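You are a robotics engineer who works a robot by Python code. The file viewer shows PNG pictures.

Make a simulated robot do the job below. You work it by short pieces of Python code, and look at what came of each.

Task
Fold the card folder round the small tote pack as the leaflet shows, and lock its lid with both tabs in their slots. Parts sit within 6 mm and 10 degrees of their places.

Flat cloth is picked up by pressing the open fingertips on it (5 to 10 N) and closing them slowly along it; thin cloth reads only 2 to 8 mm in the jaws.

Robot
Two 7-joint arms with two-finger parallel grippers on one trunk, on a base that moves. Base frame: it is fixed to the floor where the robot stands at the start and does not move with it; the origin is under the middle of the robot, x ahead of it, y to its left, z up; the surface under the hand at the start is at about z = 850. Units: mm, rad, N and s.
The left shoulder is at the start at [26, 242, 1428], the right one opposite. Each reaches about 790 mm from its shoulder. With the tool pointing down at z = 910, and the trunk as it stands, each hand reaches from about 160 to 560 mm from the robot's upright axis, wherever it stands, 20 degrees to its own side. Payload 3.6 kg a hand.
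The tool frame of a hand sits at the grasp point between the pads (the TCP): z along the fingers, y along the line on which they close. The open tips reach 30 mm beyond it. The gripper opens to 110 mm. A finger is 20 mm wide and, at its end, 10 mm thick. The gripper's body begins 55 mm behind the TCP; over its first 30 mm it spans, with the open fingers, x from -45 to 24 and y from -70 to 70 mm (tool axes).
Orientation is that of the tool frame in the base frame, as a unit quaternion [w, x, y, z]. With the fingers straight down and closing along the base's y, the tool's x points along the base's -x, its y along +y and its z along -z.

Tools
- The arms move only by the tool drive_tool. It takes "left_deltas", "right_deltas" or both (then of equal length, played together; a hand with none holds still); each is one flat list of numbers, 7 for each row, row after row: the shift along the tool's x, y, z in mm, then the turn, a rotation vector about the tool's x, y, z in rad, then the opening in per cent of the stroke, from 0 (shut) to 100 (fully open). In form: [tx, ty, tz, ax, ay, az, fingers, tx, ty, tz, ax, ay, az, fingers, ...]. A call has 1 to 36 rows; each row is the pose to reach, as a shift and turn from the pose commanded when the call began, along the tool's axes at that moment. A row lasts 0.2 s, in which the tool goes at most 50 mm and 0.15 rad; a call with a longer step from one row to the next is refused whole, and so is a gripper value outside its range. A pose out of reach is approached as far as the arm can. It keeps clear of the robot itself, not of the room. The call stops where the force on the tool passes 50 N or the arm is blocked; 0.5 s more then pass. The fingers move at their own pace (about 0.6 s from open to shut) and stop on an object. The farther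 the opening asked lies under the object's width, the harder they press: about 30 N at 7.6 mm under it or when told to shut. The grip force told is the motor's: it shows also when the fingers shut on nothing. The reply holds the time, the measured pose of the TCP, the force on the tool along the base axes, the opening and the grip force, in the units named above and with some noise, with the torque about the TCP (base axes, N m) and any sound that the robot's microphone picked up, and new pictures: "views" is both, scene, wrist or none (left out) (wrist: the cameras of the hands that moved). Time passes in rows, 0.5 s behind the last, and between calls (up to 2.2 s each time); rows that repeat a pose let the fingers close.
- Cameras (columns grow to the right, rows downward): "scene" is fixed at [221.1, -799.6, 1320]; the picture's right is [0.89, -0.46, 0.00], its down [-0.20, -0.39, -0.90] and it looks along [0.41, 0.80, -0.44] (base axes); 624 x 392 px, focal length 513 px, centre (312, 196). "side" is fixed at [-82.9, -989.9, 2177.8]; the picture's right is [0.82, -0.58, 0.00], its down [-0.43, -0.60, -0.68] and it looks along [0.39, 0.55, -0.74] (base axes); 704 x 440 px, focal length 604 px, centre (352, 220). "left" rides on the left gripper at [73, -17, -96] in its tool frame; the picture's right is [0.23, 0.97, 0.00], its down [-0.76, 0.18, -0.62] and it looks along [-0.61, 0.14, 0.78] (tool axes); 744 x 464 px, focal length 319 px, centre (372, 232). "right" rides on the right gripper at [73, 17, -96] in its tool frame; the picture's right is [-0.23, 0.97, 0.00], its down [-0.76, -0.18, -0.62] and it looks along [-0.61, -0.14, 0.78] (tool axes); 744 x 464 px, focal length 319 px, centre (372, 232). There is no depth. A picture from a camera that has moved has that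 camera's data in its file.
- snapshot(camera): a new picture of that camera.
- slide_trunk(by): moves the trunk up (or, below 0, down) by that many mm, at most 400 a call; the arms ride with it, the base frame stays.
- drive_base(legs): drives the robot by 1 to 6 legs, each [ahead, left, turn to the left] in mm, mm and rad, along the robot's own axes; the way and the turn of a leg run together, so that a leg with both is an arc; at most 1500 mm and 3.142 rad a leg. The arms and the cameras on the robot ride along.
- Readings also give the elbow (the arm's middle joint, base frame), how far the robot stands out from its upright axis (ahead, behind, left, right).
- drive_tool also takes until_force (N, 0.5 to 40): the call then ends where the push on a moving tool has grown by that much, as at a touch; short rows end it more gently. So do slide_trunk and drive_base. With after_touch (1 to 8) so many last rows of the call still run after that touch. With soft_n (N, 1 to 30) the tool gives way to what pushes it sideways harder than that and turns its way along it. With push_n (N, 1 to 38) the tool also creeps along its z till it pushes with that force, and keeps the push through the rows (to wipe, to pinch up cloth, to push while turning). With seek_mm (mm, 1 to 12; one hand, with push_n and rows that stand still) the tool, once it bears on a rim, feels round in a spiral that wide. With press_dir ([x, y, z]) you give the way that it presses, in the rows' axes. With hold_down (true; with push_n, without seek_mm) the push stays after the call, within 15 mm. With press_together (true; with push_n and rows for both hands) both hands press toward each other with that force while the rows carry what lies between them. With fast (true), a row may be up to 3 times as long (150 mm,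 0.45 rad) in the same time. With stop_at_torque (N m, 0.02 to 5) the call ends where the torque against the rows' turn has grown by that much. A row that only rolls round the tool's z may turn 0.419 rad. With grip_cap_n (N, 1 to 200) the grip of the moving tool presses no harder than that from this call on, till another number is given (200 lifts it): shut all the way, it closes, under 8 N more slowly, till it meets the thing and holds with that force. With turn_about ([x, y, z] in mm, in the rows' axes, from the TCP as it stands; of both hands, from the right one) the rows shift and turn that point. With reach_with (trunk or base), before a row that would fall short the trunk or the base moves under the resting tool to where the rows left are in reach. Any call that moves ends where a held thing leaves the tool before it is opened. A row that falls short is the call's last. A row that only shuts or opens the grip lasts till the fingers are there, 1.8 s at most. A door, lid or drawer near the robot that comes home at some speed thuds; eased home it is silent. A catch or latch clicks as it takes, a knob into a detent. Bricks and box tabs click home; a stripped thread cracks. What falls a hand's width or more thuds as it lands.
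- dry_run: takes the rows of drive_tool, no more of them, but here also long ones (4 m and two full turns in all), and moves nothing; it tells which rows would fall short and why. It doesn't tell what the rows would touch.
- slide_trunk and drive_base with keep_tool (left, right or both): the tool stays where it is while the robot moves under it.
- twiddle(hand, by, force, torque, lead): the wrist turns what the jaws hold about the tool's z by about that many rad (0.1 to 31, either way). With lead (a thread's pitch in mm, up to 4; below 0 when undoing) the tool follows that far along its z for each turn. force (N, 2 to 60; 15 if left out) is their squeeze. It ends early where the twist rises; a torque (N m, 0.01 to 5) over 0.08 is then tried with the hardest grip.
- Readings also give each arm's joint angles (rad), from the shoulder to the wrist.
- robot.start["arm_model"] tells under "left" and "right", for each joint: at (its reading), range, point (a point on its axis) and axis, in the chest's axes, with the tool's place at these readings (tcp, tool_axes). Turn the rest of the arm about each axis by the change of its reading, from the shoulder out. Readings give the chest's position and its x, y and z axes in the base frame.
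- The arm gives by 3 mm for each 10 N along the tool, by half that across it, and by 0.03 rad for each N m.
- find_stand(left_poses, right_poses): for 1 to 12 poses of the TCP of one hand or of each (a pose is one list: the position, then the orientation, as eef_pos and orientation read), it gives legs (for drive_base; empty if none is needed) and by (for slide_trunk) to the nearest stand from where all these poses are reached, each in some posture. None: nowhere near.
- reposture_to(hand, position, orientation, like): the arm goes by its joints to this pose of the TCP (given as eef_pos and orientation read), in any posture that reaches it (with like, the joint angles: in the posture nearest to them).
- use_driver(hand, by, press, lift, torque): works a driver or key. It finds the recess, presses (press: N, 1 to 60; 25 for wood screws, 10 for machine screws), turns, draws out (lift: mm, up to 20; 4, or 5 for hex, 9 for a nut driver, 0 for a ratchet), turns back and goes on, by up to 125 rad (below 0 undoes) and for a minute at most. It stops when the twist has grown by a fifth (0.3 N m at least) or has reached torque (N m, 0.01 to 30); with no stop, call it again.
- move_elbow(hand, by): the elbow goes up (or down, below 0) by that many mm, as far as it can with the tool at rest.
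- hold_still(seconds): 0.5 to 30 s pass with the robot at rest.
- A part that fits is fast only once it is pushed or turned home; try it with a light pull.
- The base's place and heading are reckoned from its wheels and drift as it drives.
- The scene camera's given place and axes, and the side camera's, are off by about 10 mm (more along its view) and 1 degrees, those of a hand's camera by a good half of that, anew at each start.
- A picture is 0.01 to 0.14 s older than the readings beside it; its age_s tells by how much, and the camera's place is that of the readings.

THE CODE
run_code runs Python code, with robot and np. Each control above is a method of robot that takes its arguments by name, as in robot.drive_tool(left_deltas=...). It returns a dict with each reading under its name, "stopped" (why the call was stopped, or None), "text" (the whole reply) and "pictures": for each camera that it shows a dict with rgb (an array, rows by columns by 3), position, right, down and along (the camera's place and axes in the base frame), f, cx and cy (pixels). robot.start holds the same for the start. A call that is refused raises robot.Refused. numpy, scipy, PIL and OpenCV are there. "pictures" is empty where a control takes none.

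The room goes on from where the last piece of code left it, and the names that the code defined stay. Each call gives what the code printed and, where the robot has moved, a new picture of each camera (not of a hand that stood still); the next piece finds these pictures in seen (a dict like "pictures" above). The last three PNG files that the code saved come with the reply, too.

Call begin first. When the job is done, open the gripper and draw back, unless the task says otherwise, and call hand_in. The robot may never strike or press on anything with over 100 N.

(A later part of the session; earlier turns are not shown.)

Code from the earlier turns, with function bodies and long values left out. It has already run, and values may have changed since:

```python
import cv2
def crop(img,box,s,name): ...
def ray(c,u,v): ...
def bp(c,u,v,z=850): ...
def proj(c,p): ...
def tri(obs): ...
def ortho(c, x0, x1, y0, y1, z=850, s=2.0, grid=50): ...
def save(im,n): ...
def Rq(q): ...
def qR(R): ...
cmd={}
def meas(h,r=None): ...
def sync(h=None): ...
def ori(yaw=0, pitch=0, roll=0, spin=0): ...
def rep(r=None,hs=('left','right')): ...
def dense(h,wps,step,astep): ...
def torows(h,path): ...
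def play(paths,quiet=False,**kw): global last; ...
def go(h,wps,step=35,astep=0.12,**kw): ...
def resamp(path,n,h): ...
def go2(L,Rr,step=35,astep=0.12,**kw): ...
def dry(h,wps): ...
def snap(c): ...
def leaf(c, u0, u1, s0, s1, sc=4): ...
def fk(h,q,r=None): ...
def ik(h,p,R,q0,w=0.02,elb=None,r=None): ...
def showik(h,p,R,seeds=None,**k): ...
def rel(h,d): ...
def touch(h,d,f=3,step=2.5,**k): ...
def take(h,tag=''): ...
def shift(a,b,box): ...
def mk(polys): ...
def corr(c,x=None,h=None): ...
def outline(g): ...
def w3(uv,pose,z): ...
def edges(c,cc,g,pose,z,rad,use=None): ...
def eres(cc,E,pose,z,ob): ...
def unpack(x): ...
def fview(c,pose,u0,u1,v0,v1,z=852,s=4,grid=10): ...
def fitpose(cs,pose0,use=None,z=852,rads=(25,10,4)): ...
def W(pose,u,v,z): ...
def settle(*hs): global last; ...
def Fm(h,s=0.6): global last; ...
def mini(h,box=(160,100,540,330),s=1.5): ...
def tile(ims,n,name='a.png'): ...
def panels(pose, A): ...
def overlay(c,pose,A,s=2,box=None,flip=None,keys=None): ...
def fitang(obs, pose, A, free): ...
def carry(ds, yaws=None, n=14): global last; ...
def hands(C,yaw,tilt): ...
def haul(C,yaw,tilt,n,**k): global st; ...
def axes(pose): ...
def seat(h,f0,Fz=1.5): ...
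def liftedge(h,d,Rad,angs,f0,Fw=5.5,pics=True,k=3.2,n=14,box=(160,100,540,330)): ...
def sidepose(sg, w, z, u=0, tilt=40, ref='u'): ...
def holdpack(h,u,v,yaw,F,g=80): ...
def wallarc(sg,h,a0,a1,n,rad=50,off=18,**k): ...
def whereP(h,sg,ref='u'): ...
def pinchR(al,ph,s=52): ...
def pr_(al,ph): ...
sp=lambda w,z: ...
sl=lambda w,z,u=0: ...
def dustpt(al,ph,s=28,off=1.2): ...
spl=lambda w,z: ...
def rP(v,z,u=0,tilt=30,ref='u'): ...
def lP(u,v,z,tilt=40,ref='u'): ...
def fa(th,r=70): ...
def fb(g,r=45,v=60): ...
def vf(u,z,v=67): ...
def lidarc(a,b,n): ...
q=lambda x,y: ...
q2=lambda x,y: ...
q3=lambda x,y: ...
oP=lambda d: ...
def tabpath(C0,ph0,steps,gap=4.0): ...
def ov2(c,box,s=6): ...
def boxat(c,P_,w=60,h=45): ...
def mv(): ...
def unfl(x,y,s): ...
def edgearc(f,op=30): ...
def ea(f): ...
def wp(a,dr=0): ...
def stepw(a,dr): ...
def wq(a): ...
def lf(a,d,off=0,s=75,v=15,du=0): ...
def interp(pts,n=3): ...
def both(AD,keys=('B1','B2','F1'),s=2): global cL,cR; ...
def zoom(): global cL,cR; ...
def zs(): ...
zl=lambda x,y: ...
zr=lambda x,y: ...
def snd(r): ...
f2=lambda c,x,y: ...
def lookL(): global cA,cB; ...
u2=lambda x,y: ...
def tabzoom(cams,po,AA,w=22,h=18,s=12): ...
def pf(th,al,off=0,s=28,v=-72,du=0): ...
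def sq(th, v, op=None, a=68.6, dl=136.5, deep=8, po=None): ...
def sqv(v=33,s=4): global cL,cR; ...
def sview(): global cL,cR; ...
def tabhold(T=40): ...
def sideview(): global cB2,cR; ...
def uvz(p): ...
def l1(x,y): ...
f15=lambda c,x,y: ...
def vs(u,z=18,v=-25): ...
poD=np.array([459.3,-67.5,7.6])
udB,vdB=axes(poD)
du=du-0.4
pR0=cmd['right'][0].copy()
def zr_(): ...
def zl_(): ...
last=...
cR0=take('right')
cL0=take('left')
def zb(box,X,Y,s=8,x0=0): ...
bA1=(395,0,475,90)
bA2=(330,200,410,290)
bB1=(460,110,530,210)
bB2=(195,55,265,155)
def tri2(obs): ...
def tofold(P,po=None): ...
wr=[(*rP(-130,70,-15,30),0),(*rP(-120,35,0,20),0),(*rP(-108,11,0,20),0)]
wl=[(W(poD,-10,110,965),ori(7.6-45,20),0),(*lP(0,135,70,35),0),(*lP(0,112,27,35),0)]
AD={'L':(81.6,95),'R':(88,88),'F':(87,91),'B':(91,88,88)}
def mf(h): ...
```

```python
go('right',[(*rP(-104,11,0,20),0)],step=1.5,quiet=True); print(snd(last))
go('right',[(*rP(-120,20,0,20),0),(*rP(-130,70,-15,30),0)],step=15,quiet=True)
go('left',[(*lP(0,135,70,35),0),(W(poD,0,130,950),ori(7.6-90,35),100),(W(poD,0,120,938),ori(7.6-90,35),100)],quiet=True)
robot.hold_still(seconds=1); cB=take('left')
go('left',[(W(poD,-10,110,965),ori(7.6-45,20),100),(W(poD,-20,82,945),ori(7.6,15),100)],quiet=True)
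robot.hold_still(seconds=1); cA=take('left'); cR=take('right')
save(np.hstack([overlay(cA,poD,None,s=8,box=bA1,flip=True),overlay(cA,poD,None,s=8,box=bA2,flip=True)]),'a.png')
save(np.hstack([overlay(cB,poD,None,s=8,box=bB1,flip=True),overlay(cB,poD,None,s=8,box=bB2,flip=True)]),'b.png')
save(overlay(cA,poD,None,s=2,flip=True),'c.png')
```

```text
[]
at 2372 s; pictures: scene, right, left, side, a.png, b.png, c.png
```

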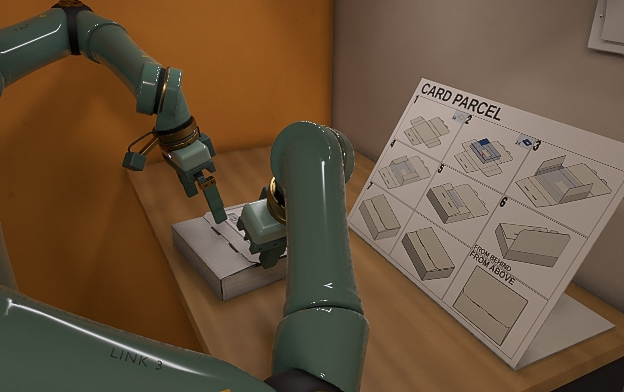

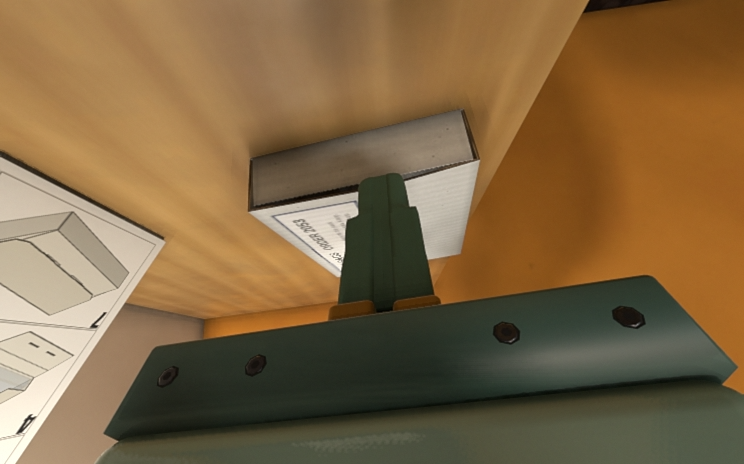

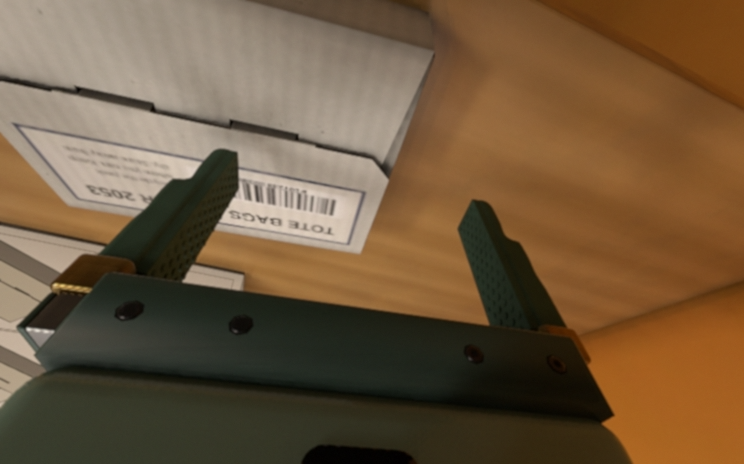

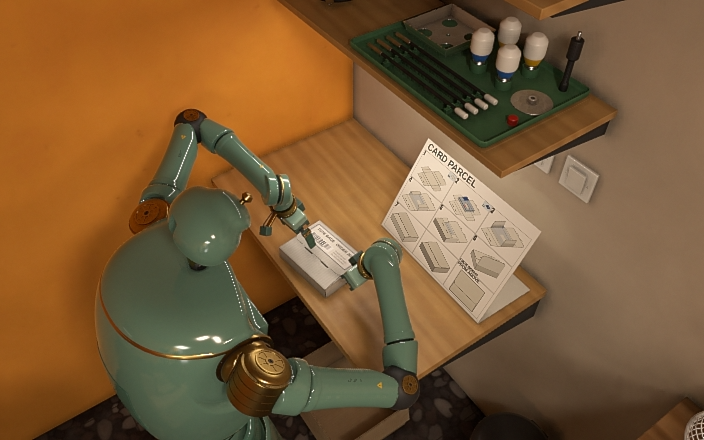

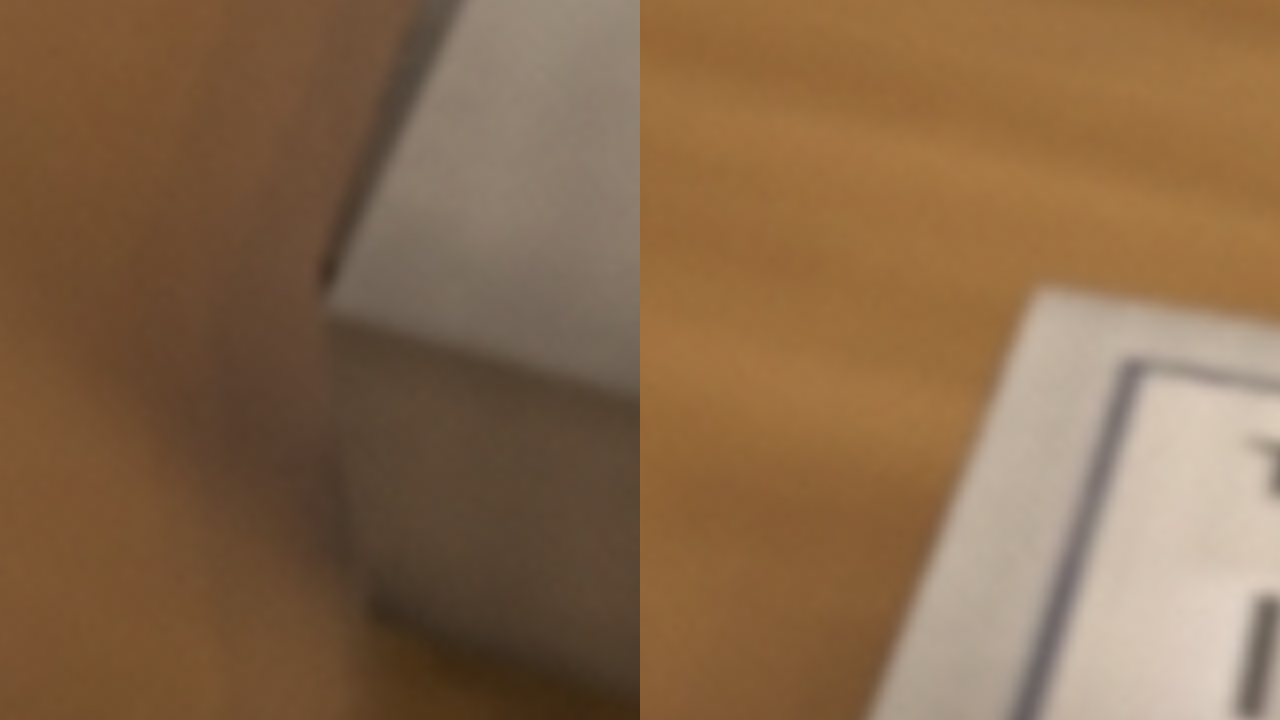

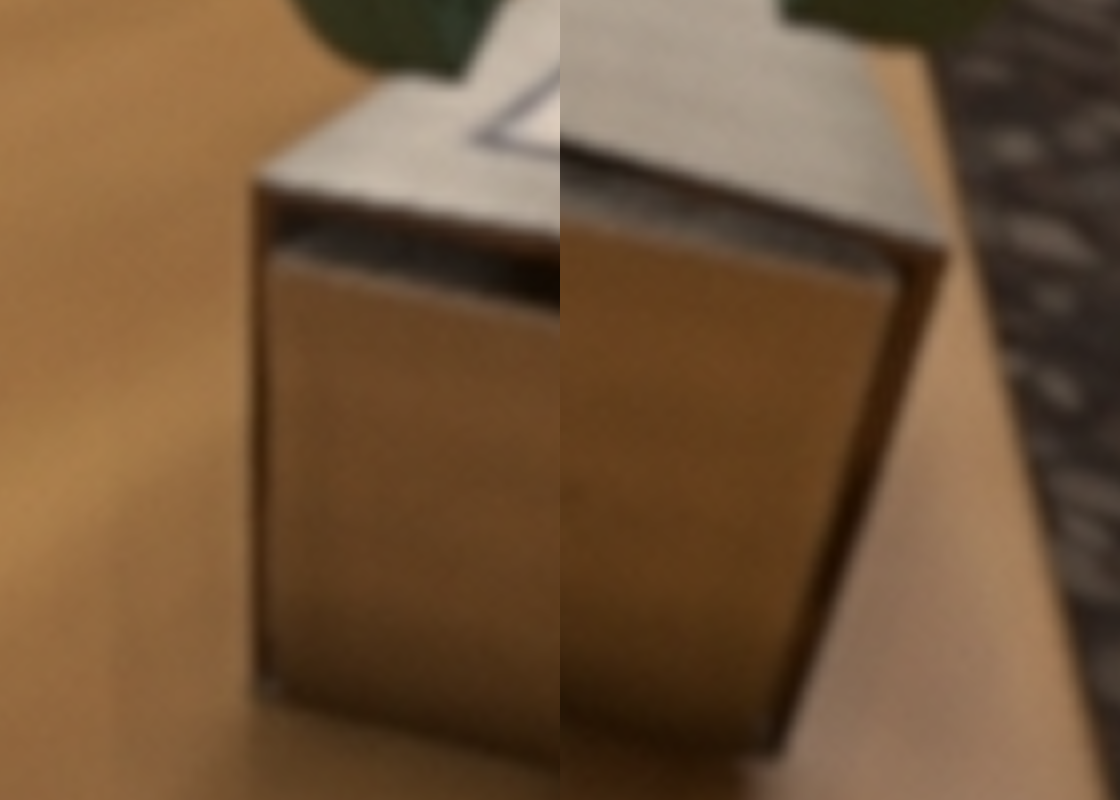

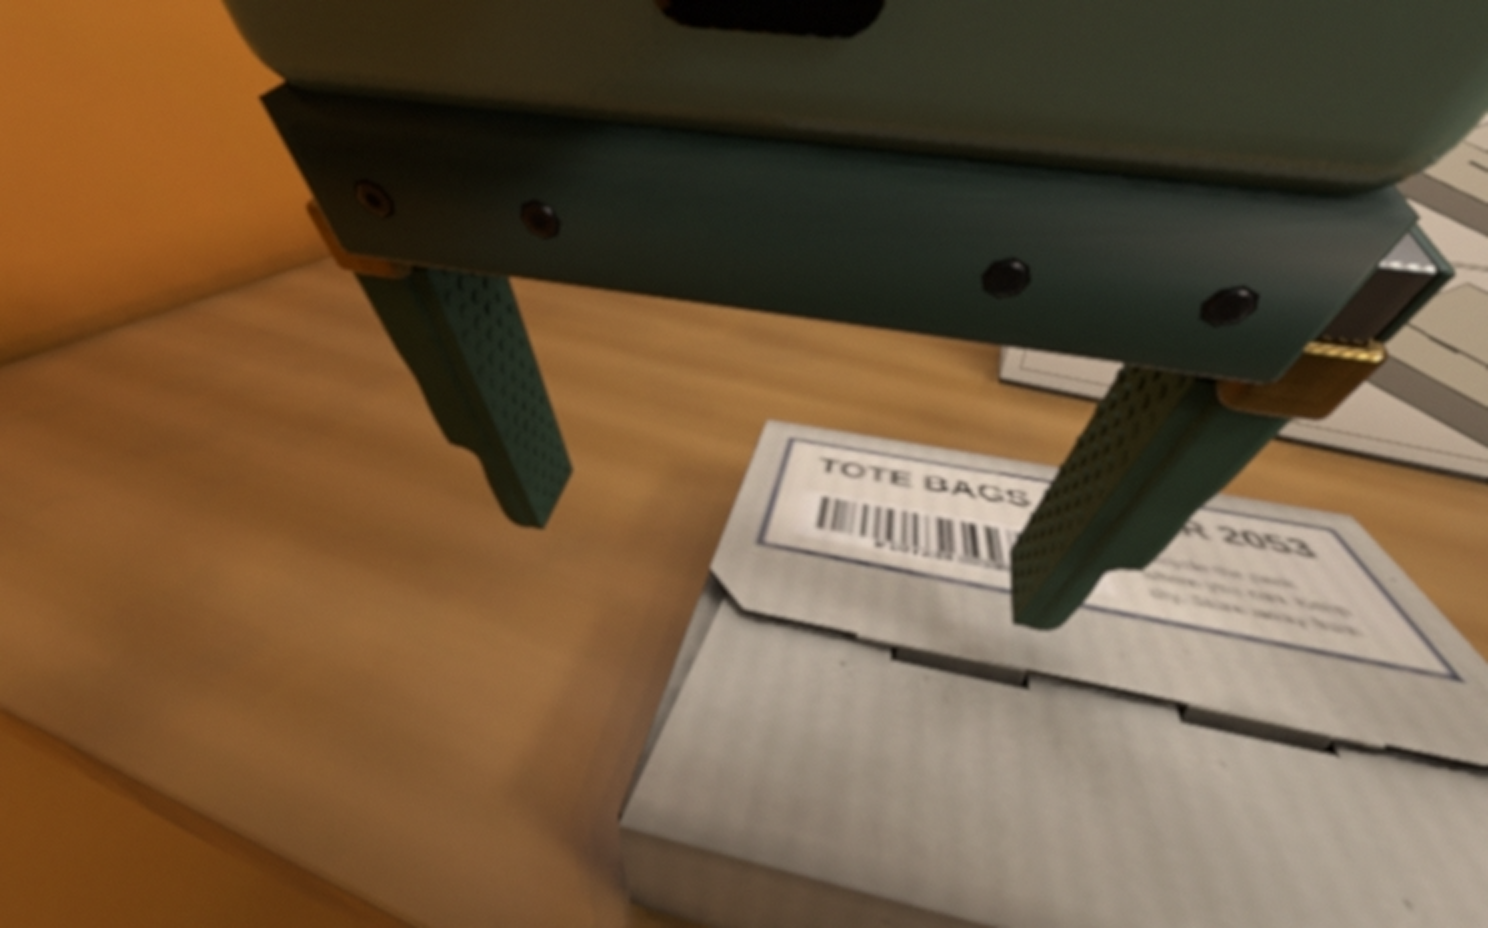

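```python
pRv=pR0+np.array([0,0,12])-14*np.array(udB); RRv=rP(-72,40,-55,40,'l')[1]
go('right',[(pRv+np.array([0,-20,20]),RRv,0),(pRv,RRv,0)],quiet=True)
p,R_,g=lf(94,172,du=du)
go('left',[(rel('left',[0,0,25]),cmd['left'][1],0),(p+np.array([0,0,25]),R_,0)],quiet=True)
go('left',[(p,R_,0)],step=8,quiet=True); Fm('left',1.5); print(mf('left'),snd(last))
cL=take('left'); cR=take('right')
save(np.vstack([overlay(cL0,poD,None,s=4,box=(190,60,480,170),flip=True),overlay(cL,poD,None,s=4,box=(190,60,480,170),flip=True)]),'a.png')
save(np.vstack([overlay(cR0,poD,None,s=6,box=(190,140,400,250),flip=True),overlay(cR,poD,None,s=6,box=(190,140,400,250),flip=True)]),'b.png')
```

```text
[-0.  -0.3 -0.1] []
at 2376 s; pictures: scene, right, left, side, a.png, b.png
```

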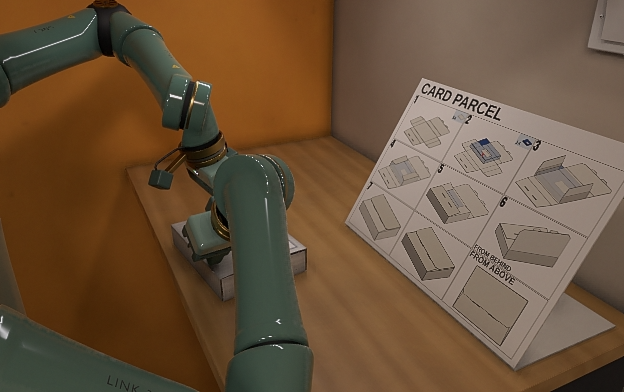

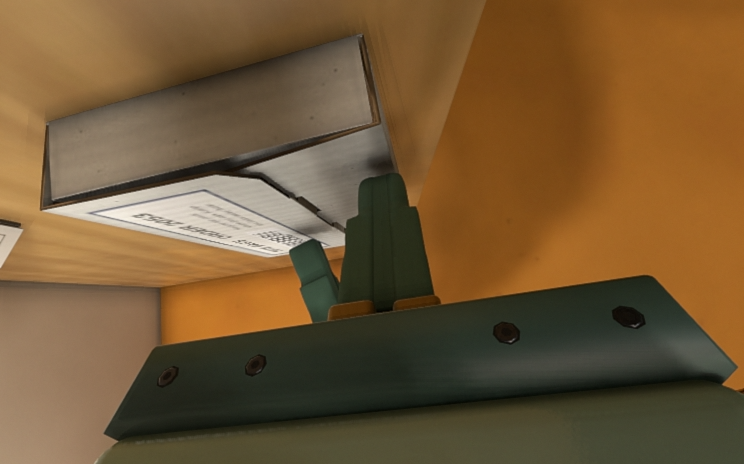

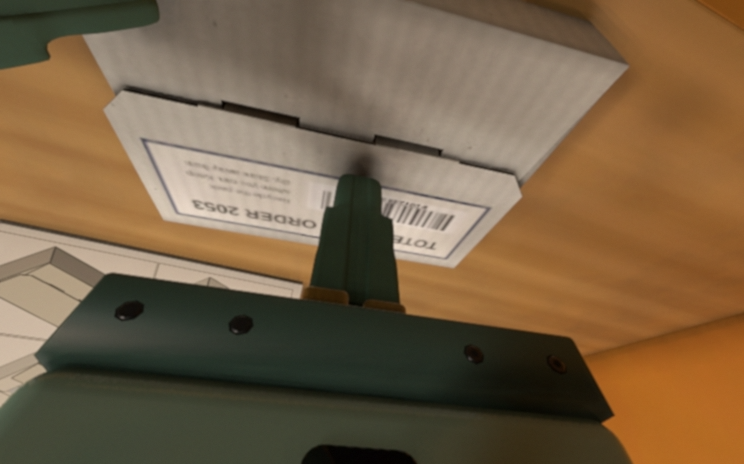

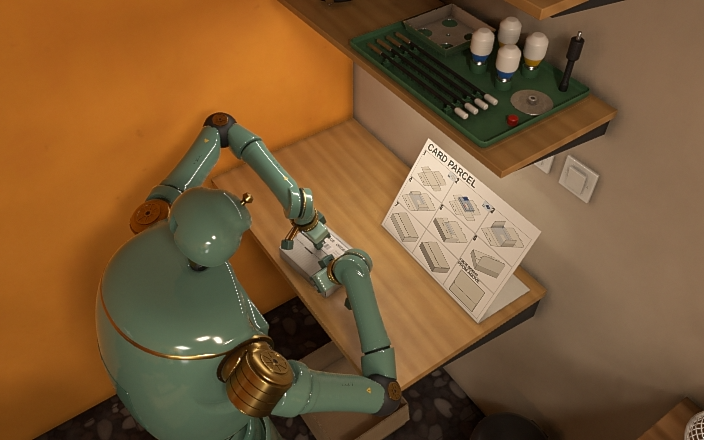

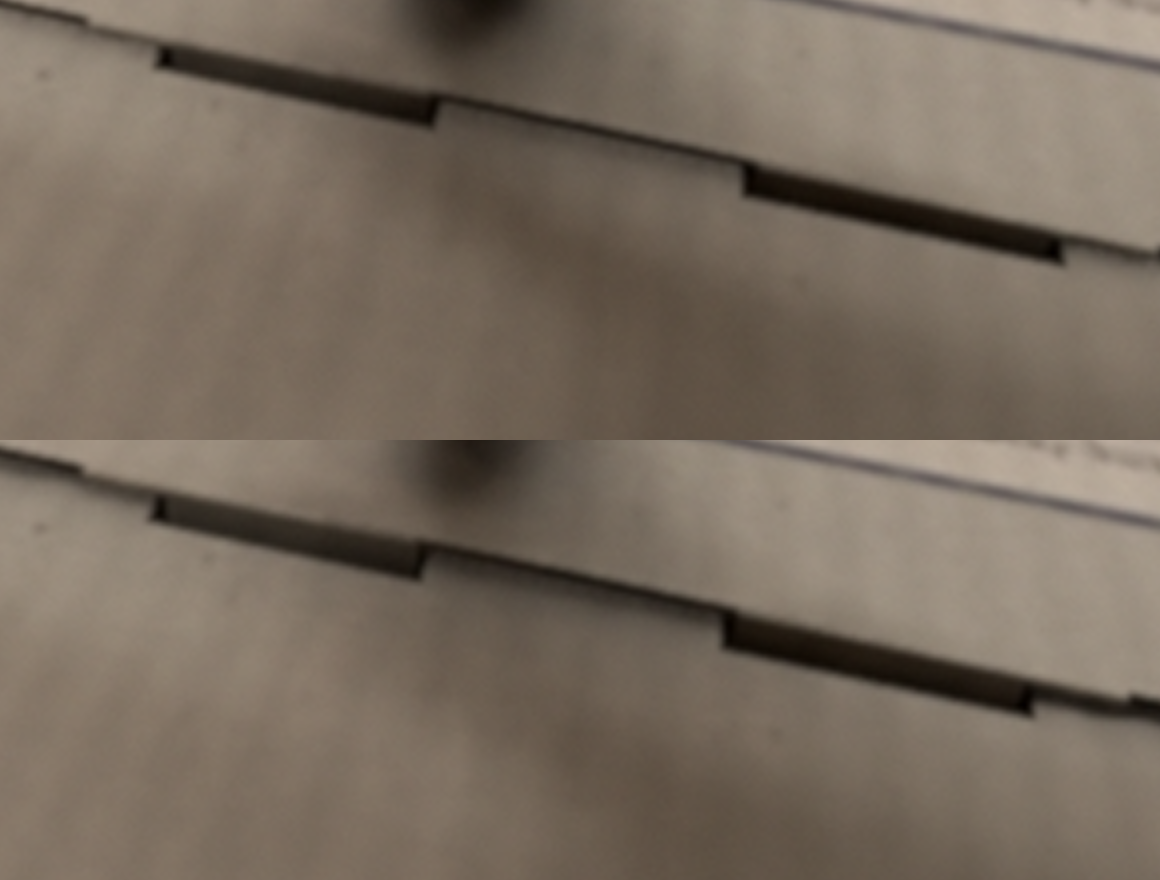

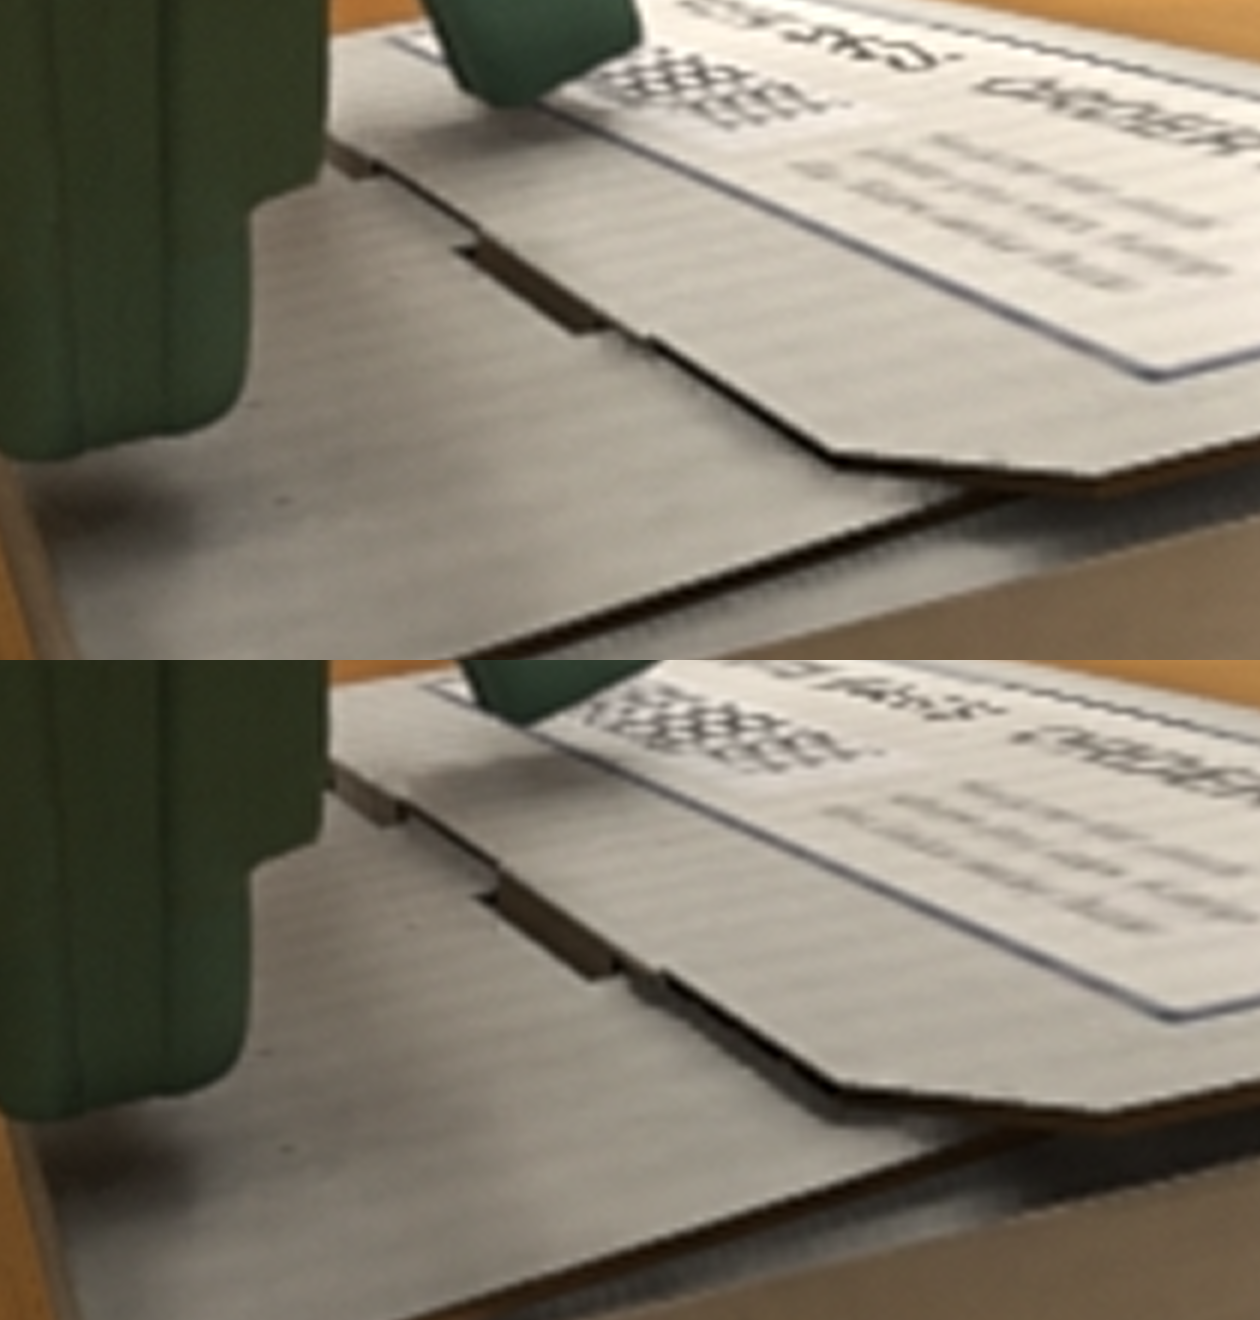

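```python
def zr2():
    c=take('right'); return overlay(c,poD,None,s=5,box=(215,160,335,225),flip=True)
fr=[]
for d in [174.5,175.5,176,176.5,177,177.5,178,178.5,179,179.5,180,180.5,181,182,183]:
    go('left',[lf(94,d,du=du,v=10)],quiet=True); s=snd(last); Fm('left',2.0); print(d,mf('left'),s,snd(last))
    im=zr2(); cv2.putText(im,str(d),(10,30),0,1,(255,0,0),2); fr.append(im)
    if mf('left')[2]>9: break
fr=fr[-12:]
while len(fr)<12: fr.append(fr[-1]*0)
save(np.vstack([np.hstack(fr[i*3:i*3+3]) for i in range(4)]),'a.png')
```

```text
174.5 [ 0.  -0.1  0.1] [] []
175.5 [ 0.1 -0.2  0.1] [] []
176 [ 0.  -0.  -0.1] [] []
176.5 [-0.   0.   0.1] [] []
177 [-0.1 -0.1  0. ] [] []
177.5 [ 0.  -0.1 -0.1] [] []
178 [ 0.1  0.  -0.2] [] []
178.5 [ 0.3 -0.1  0.3] [] []
179 [-0.6  0.5  1.5] [] []
179.5 [ 0.4 -0.8  0.8] [] []
180 [-0.9  0.1  1.4] [] []
180.5 [-1.1  0.1  1.6] ['heard: click, click'] []
181 [-1.1  0.5  3. ] [] []
182 [-1.   0.6  6. ] [] []
183 [-0.9  0.9  8.4] [] []
at 2413 s; pictures: scene, left, side, a.png
```

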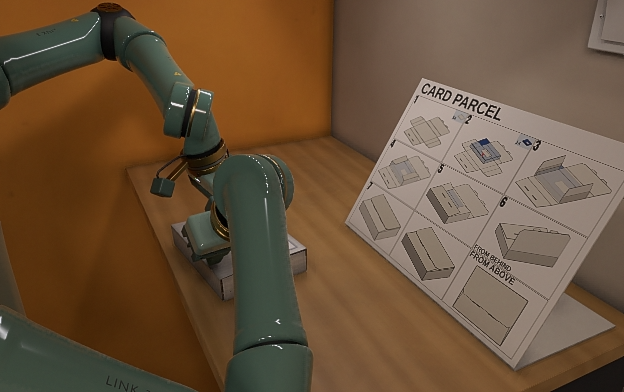

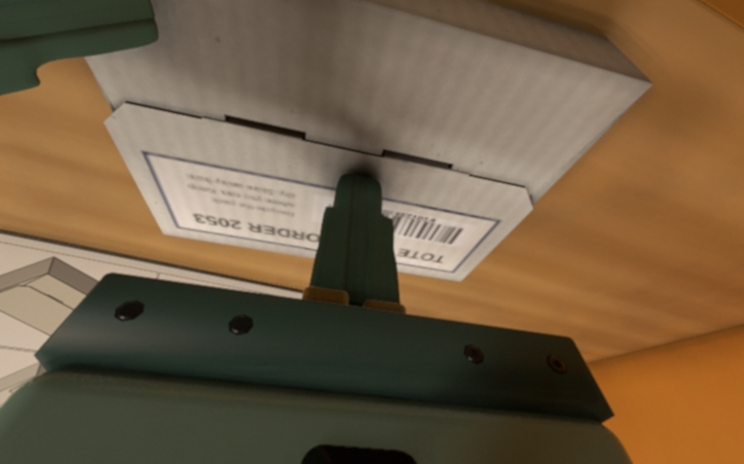

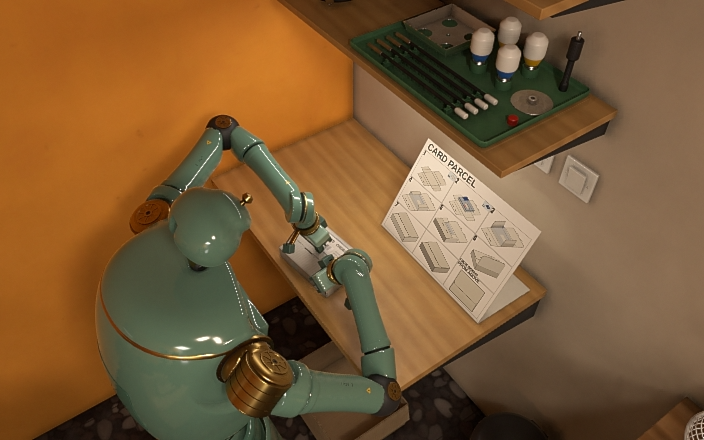

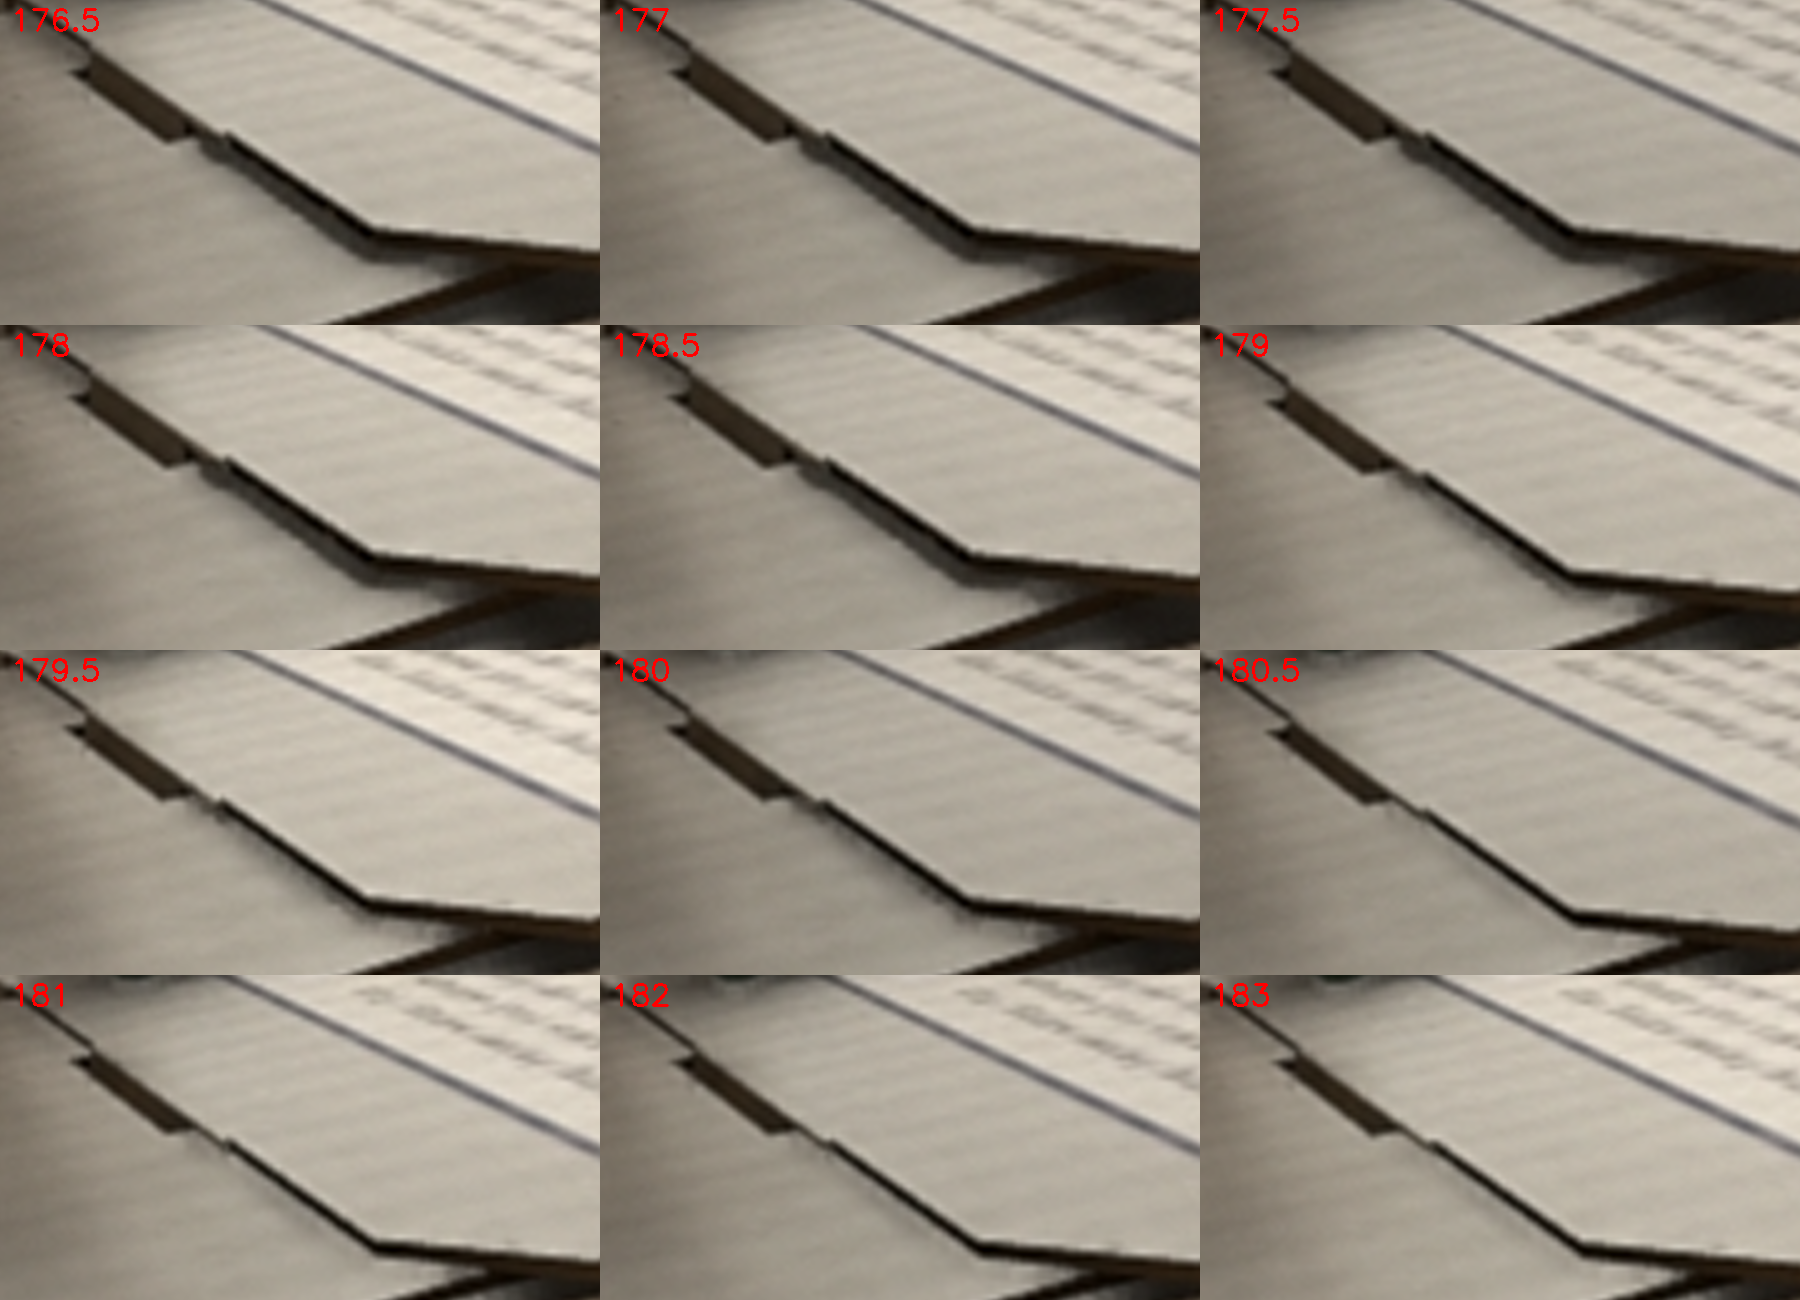

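```python
bl=(190,60,480,170); br=(190,140,400,250)
for nm,(c1,c2,s1,s2,n1,n2) in {'before':(cL0,cR0,(1063,265),(580,333),(1152,250),(650,336)),'after':(cL,cR,(1035,276),(597,320),(1130,255),(665,310))}.items():
    for k,a,b in (('slot',s1,s2),('notch',n1,n2)):
        P,r=tri2([(c1,zb(bl,*a,s=4)),(c2,zb(br,*b,s=6))]); print(nm,k,tofold(P).round(1),round(r,1))
print(cR0['position'],cR['position'],cR0['along'],cR['along'])
cLp=take('left'); cRp=take('right')
save(np.vstack([overlay(c,poD,None,s=4,box=(160,70,480,170),flip=True) for c in (cL0,cL,cLp)]),'a.png')
save(np.vstack([overlay(c,poD,None,s=4,box=(30,100,400,230),flip=True) for c in (cR0,cR,cRp)]),'b.png')
```

```text
before slot [-22.3 -49.9  40. ] 0.7
before notch [-19.4 -58.4  41.7] 0.7
after slot [-21.8 -49.1  41.3] 0.5
after notch [-19.  -57.9  44.3] 0.7
[ 398.4 -274.9  952.9] [ 401.8 -274.6  952.3] [ 0.   1.  -0.2] [ 0.   1.  -0.2]
at 2413 s; pictures: a.png, b.png
```

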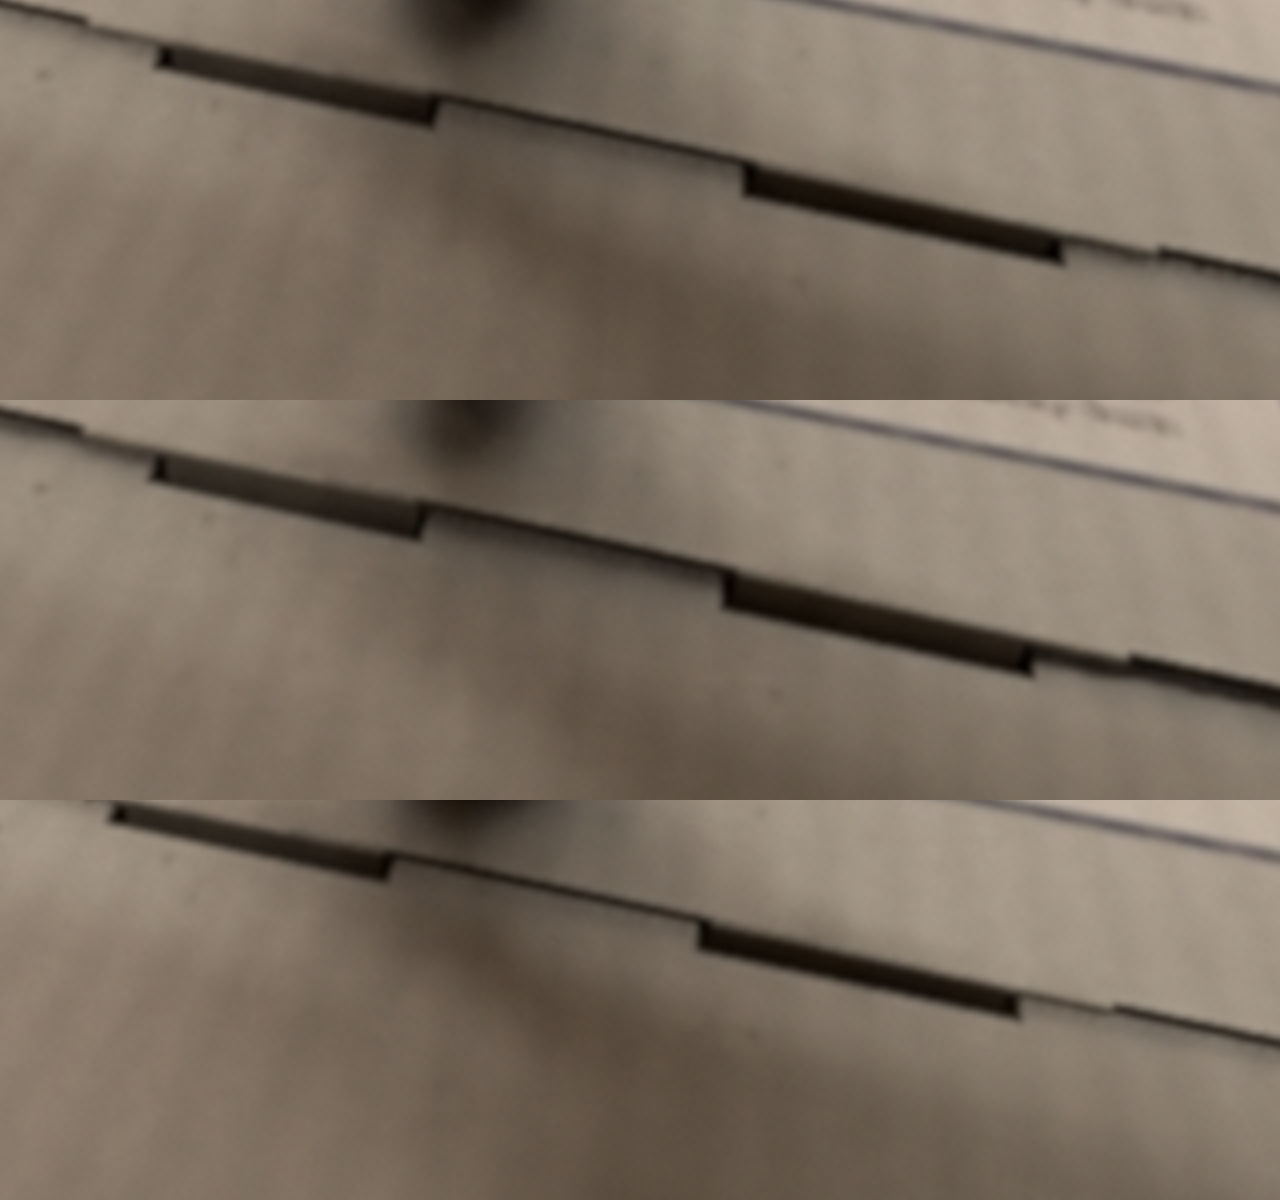

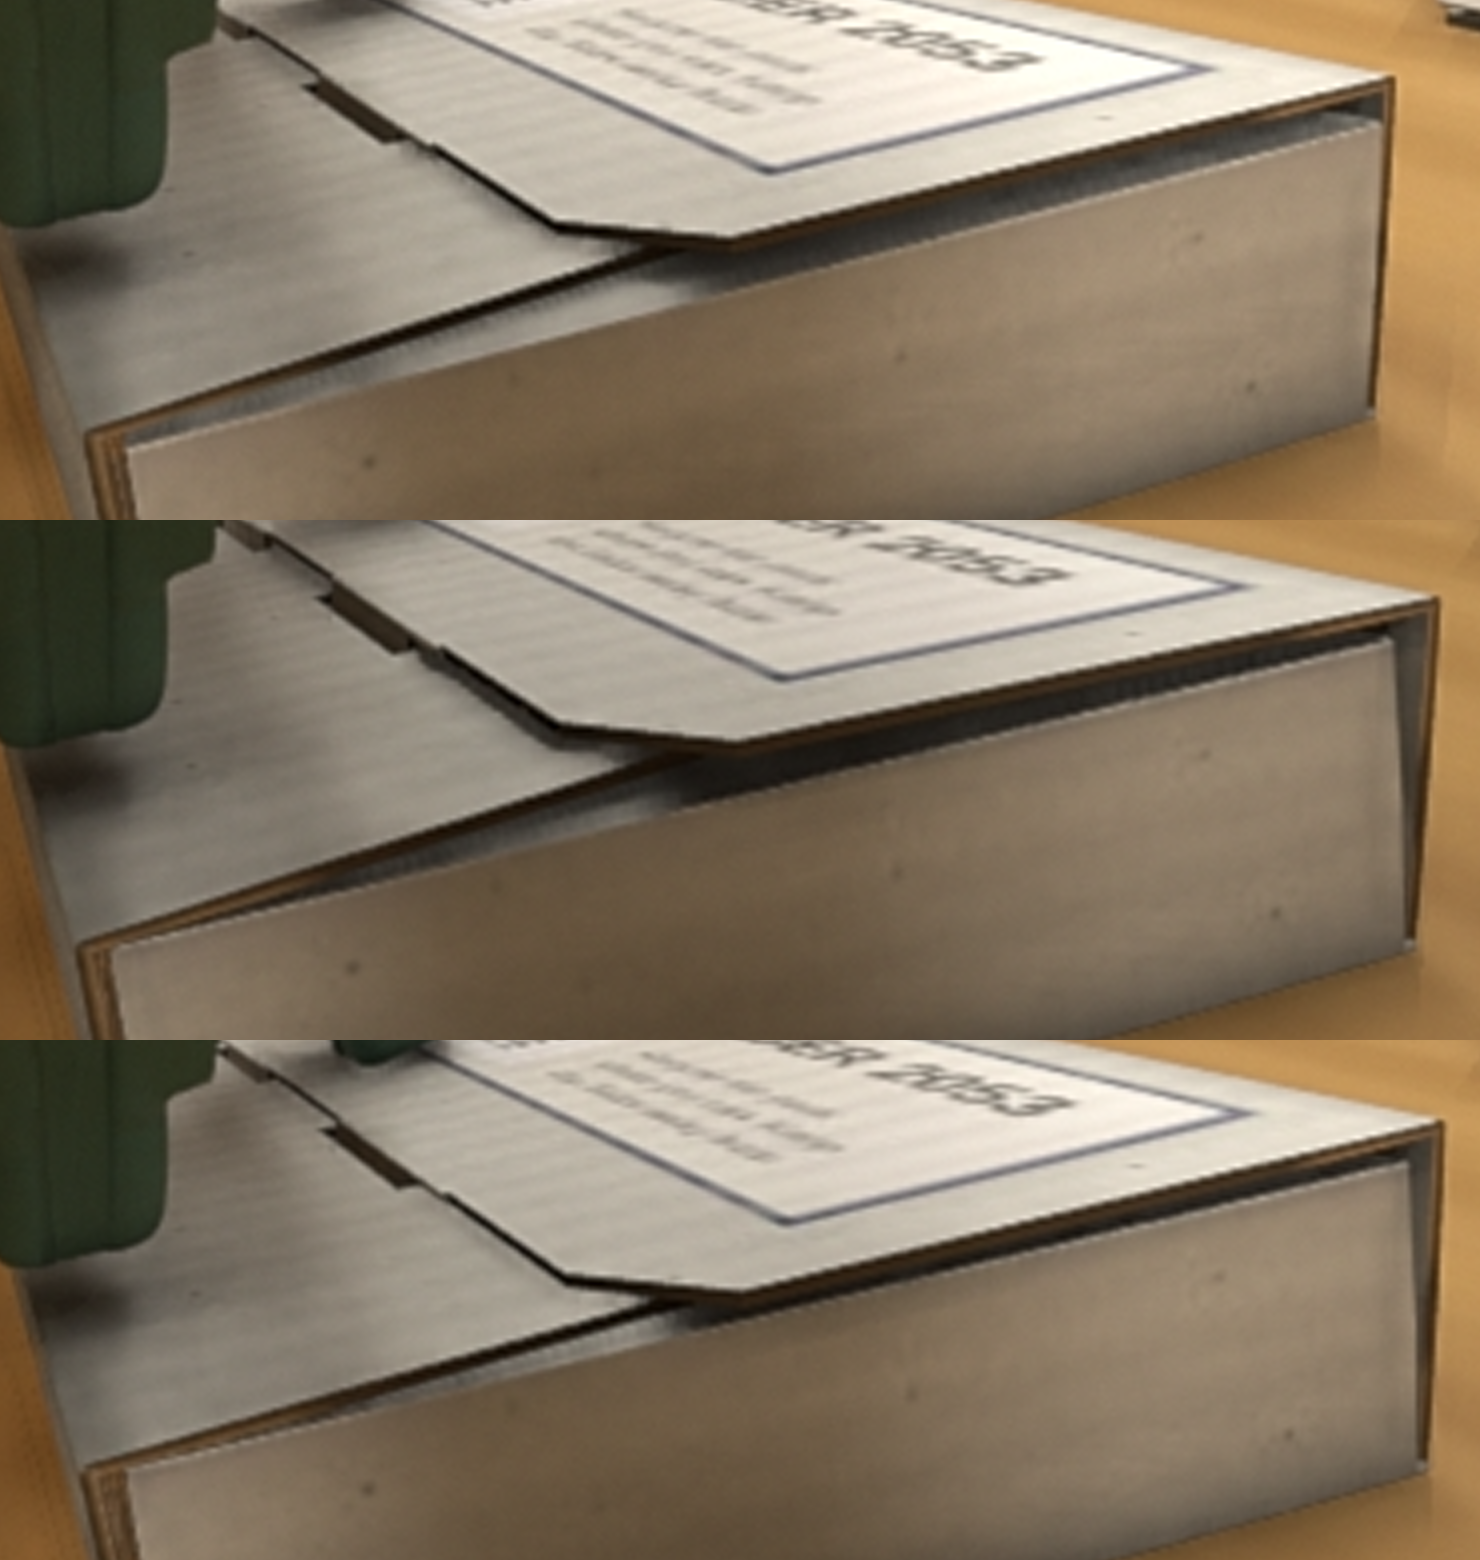

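```python
def sweep(ds,hold=1.5,v=10,stop=12):
    fr=[]
    for d in ds:
        go('left',[lf(94,d,du=du,v=v)],quiet=True); s=snd(last); Fm('left',hold); print(d,mf('left'),s,snd(last))
        im=zr2(); cv2.putText(im,str(d),(10,30),0,1,(255,0,0),2); fr.append(im)
        if mf('left')[2]>stop: break
    fr=fr[-12:]
    while len(fr)%3: fr.append(fr[-1]*0)
    save(np.vstack([np.hstack(fr[i*3:i*3+3]) for i in range(len(fr)//3)]),'a.png')
sweep([182,181,180.5,180,179.5,179,178.5,178,177.5,177,176.5,176])
```

```text
182 [ 0.6 -0.7  6.2] [] []
181 [ 0.6 -1.   3.8] [] []
180.5 [-0.7  0.1  1.7] [] []
180 [-0.5  0.4  2. ] [] []
179.5 [ 0.3 -0.3  0.7] ['heard: click, click, click'] []
179 [ 0.  -0.3  0.6] [] []
178.5 [-0.  -0.1  0.2] [] []
178 [0.3 0.2 0.1] [] []
177.5 [-0.1  0.2 -0.2] [] []
177 [ 0.1  0.1 -0.2] [] []
176.5 [-0.1 -0.1 -0. ] [] []
176 [0.3 0.  0. ] [] []
at 2436 s; pictures: scene, left, side, a.png
```

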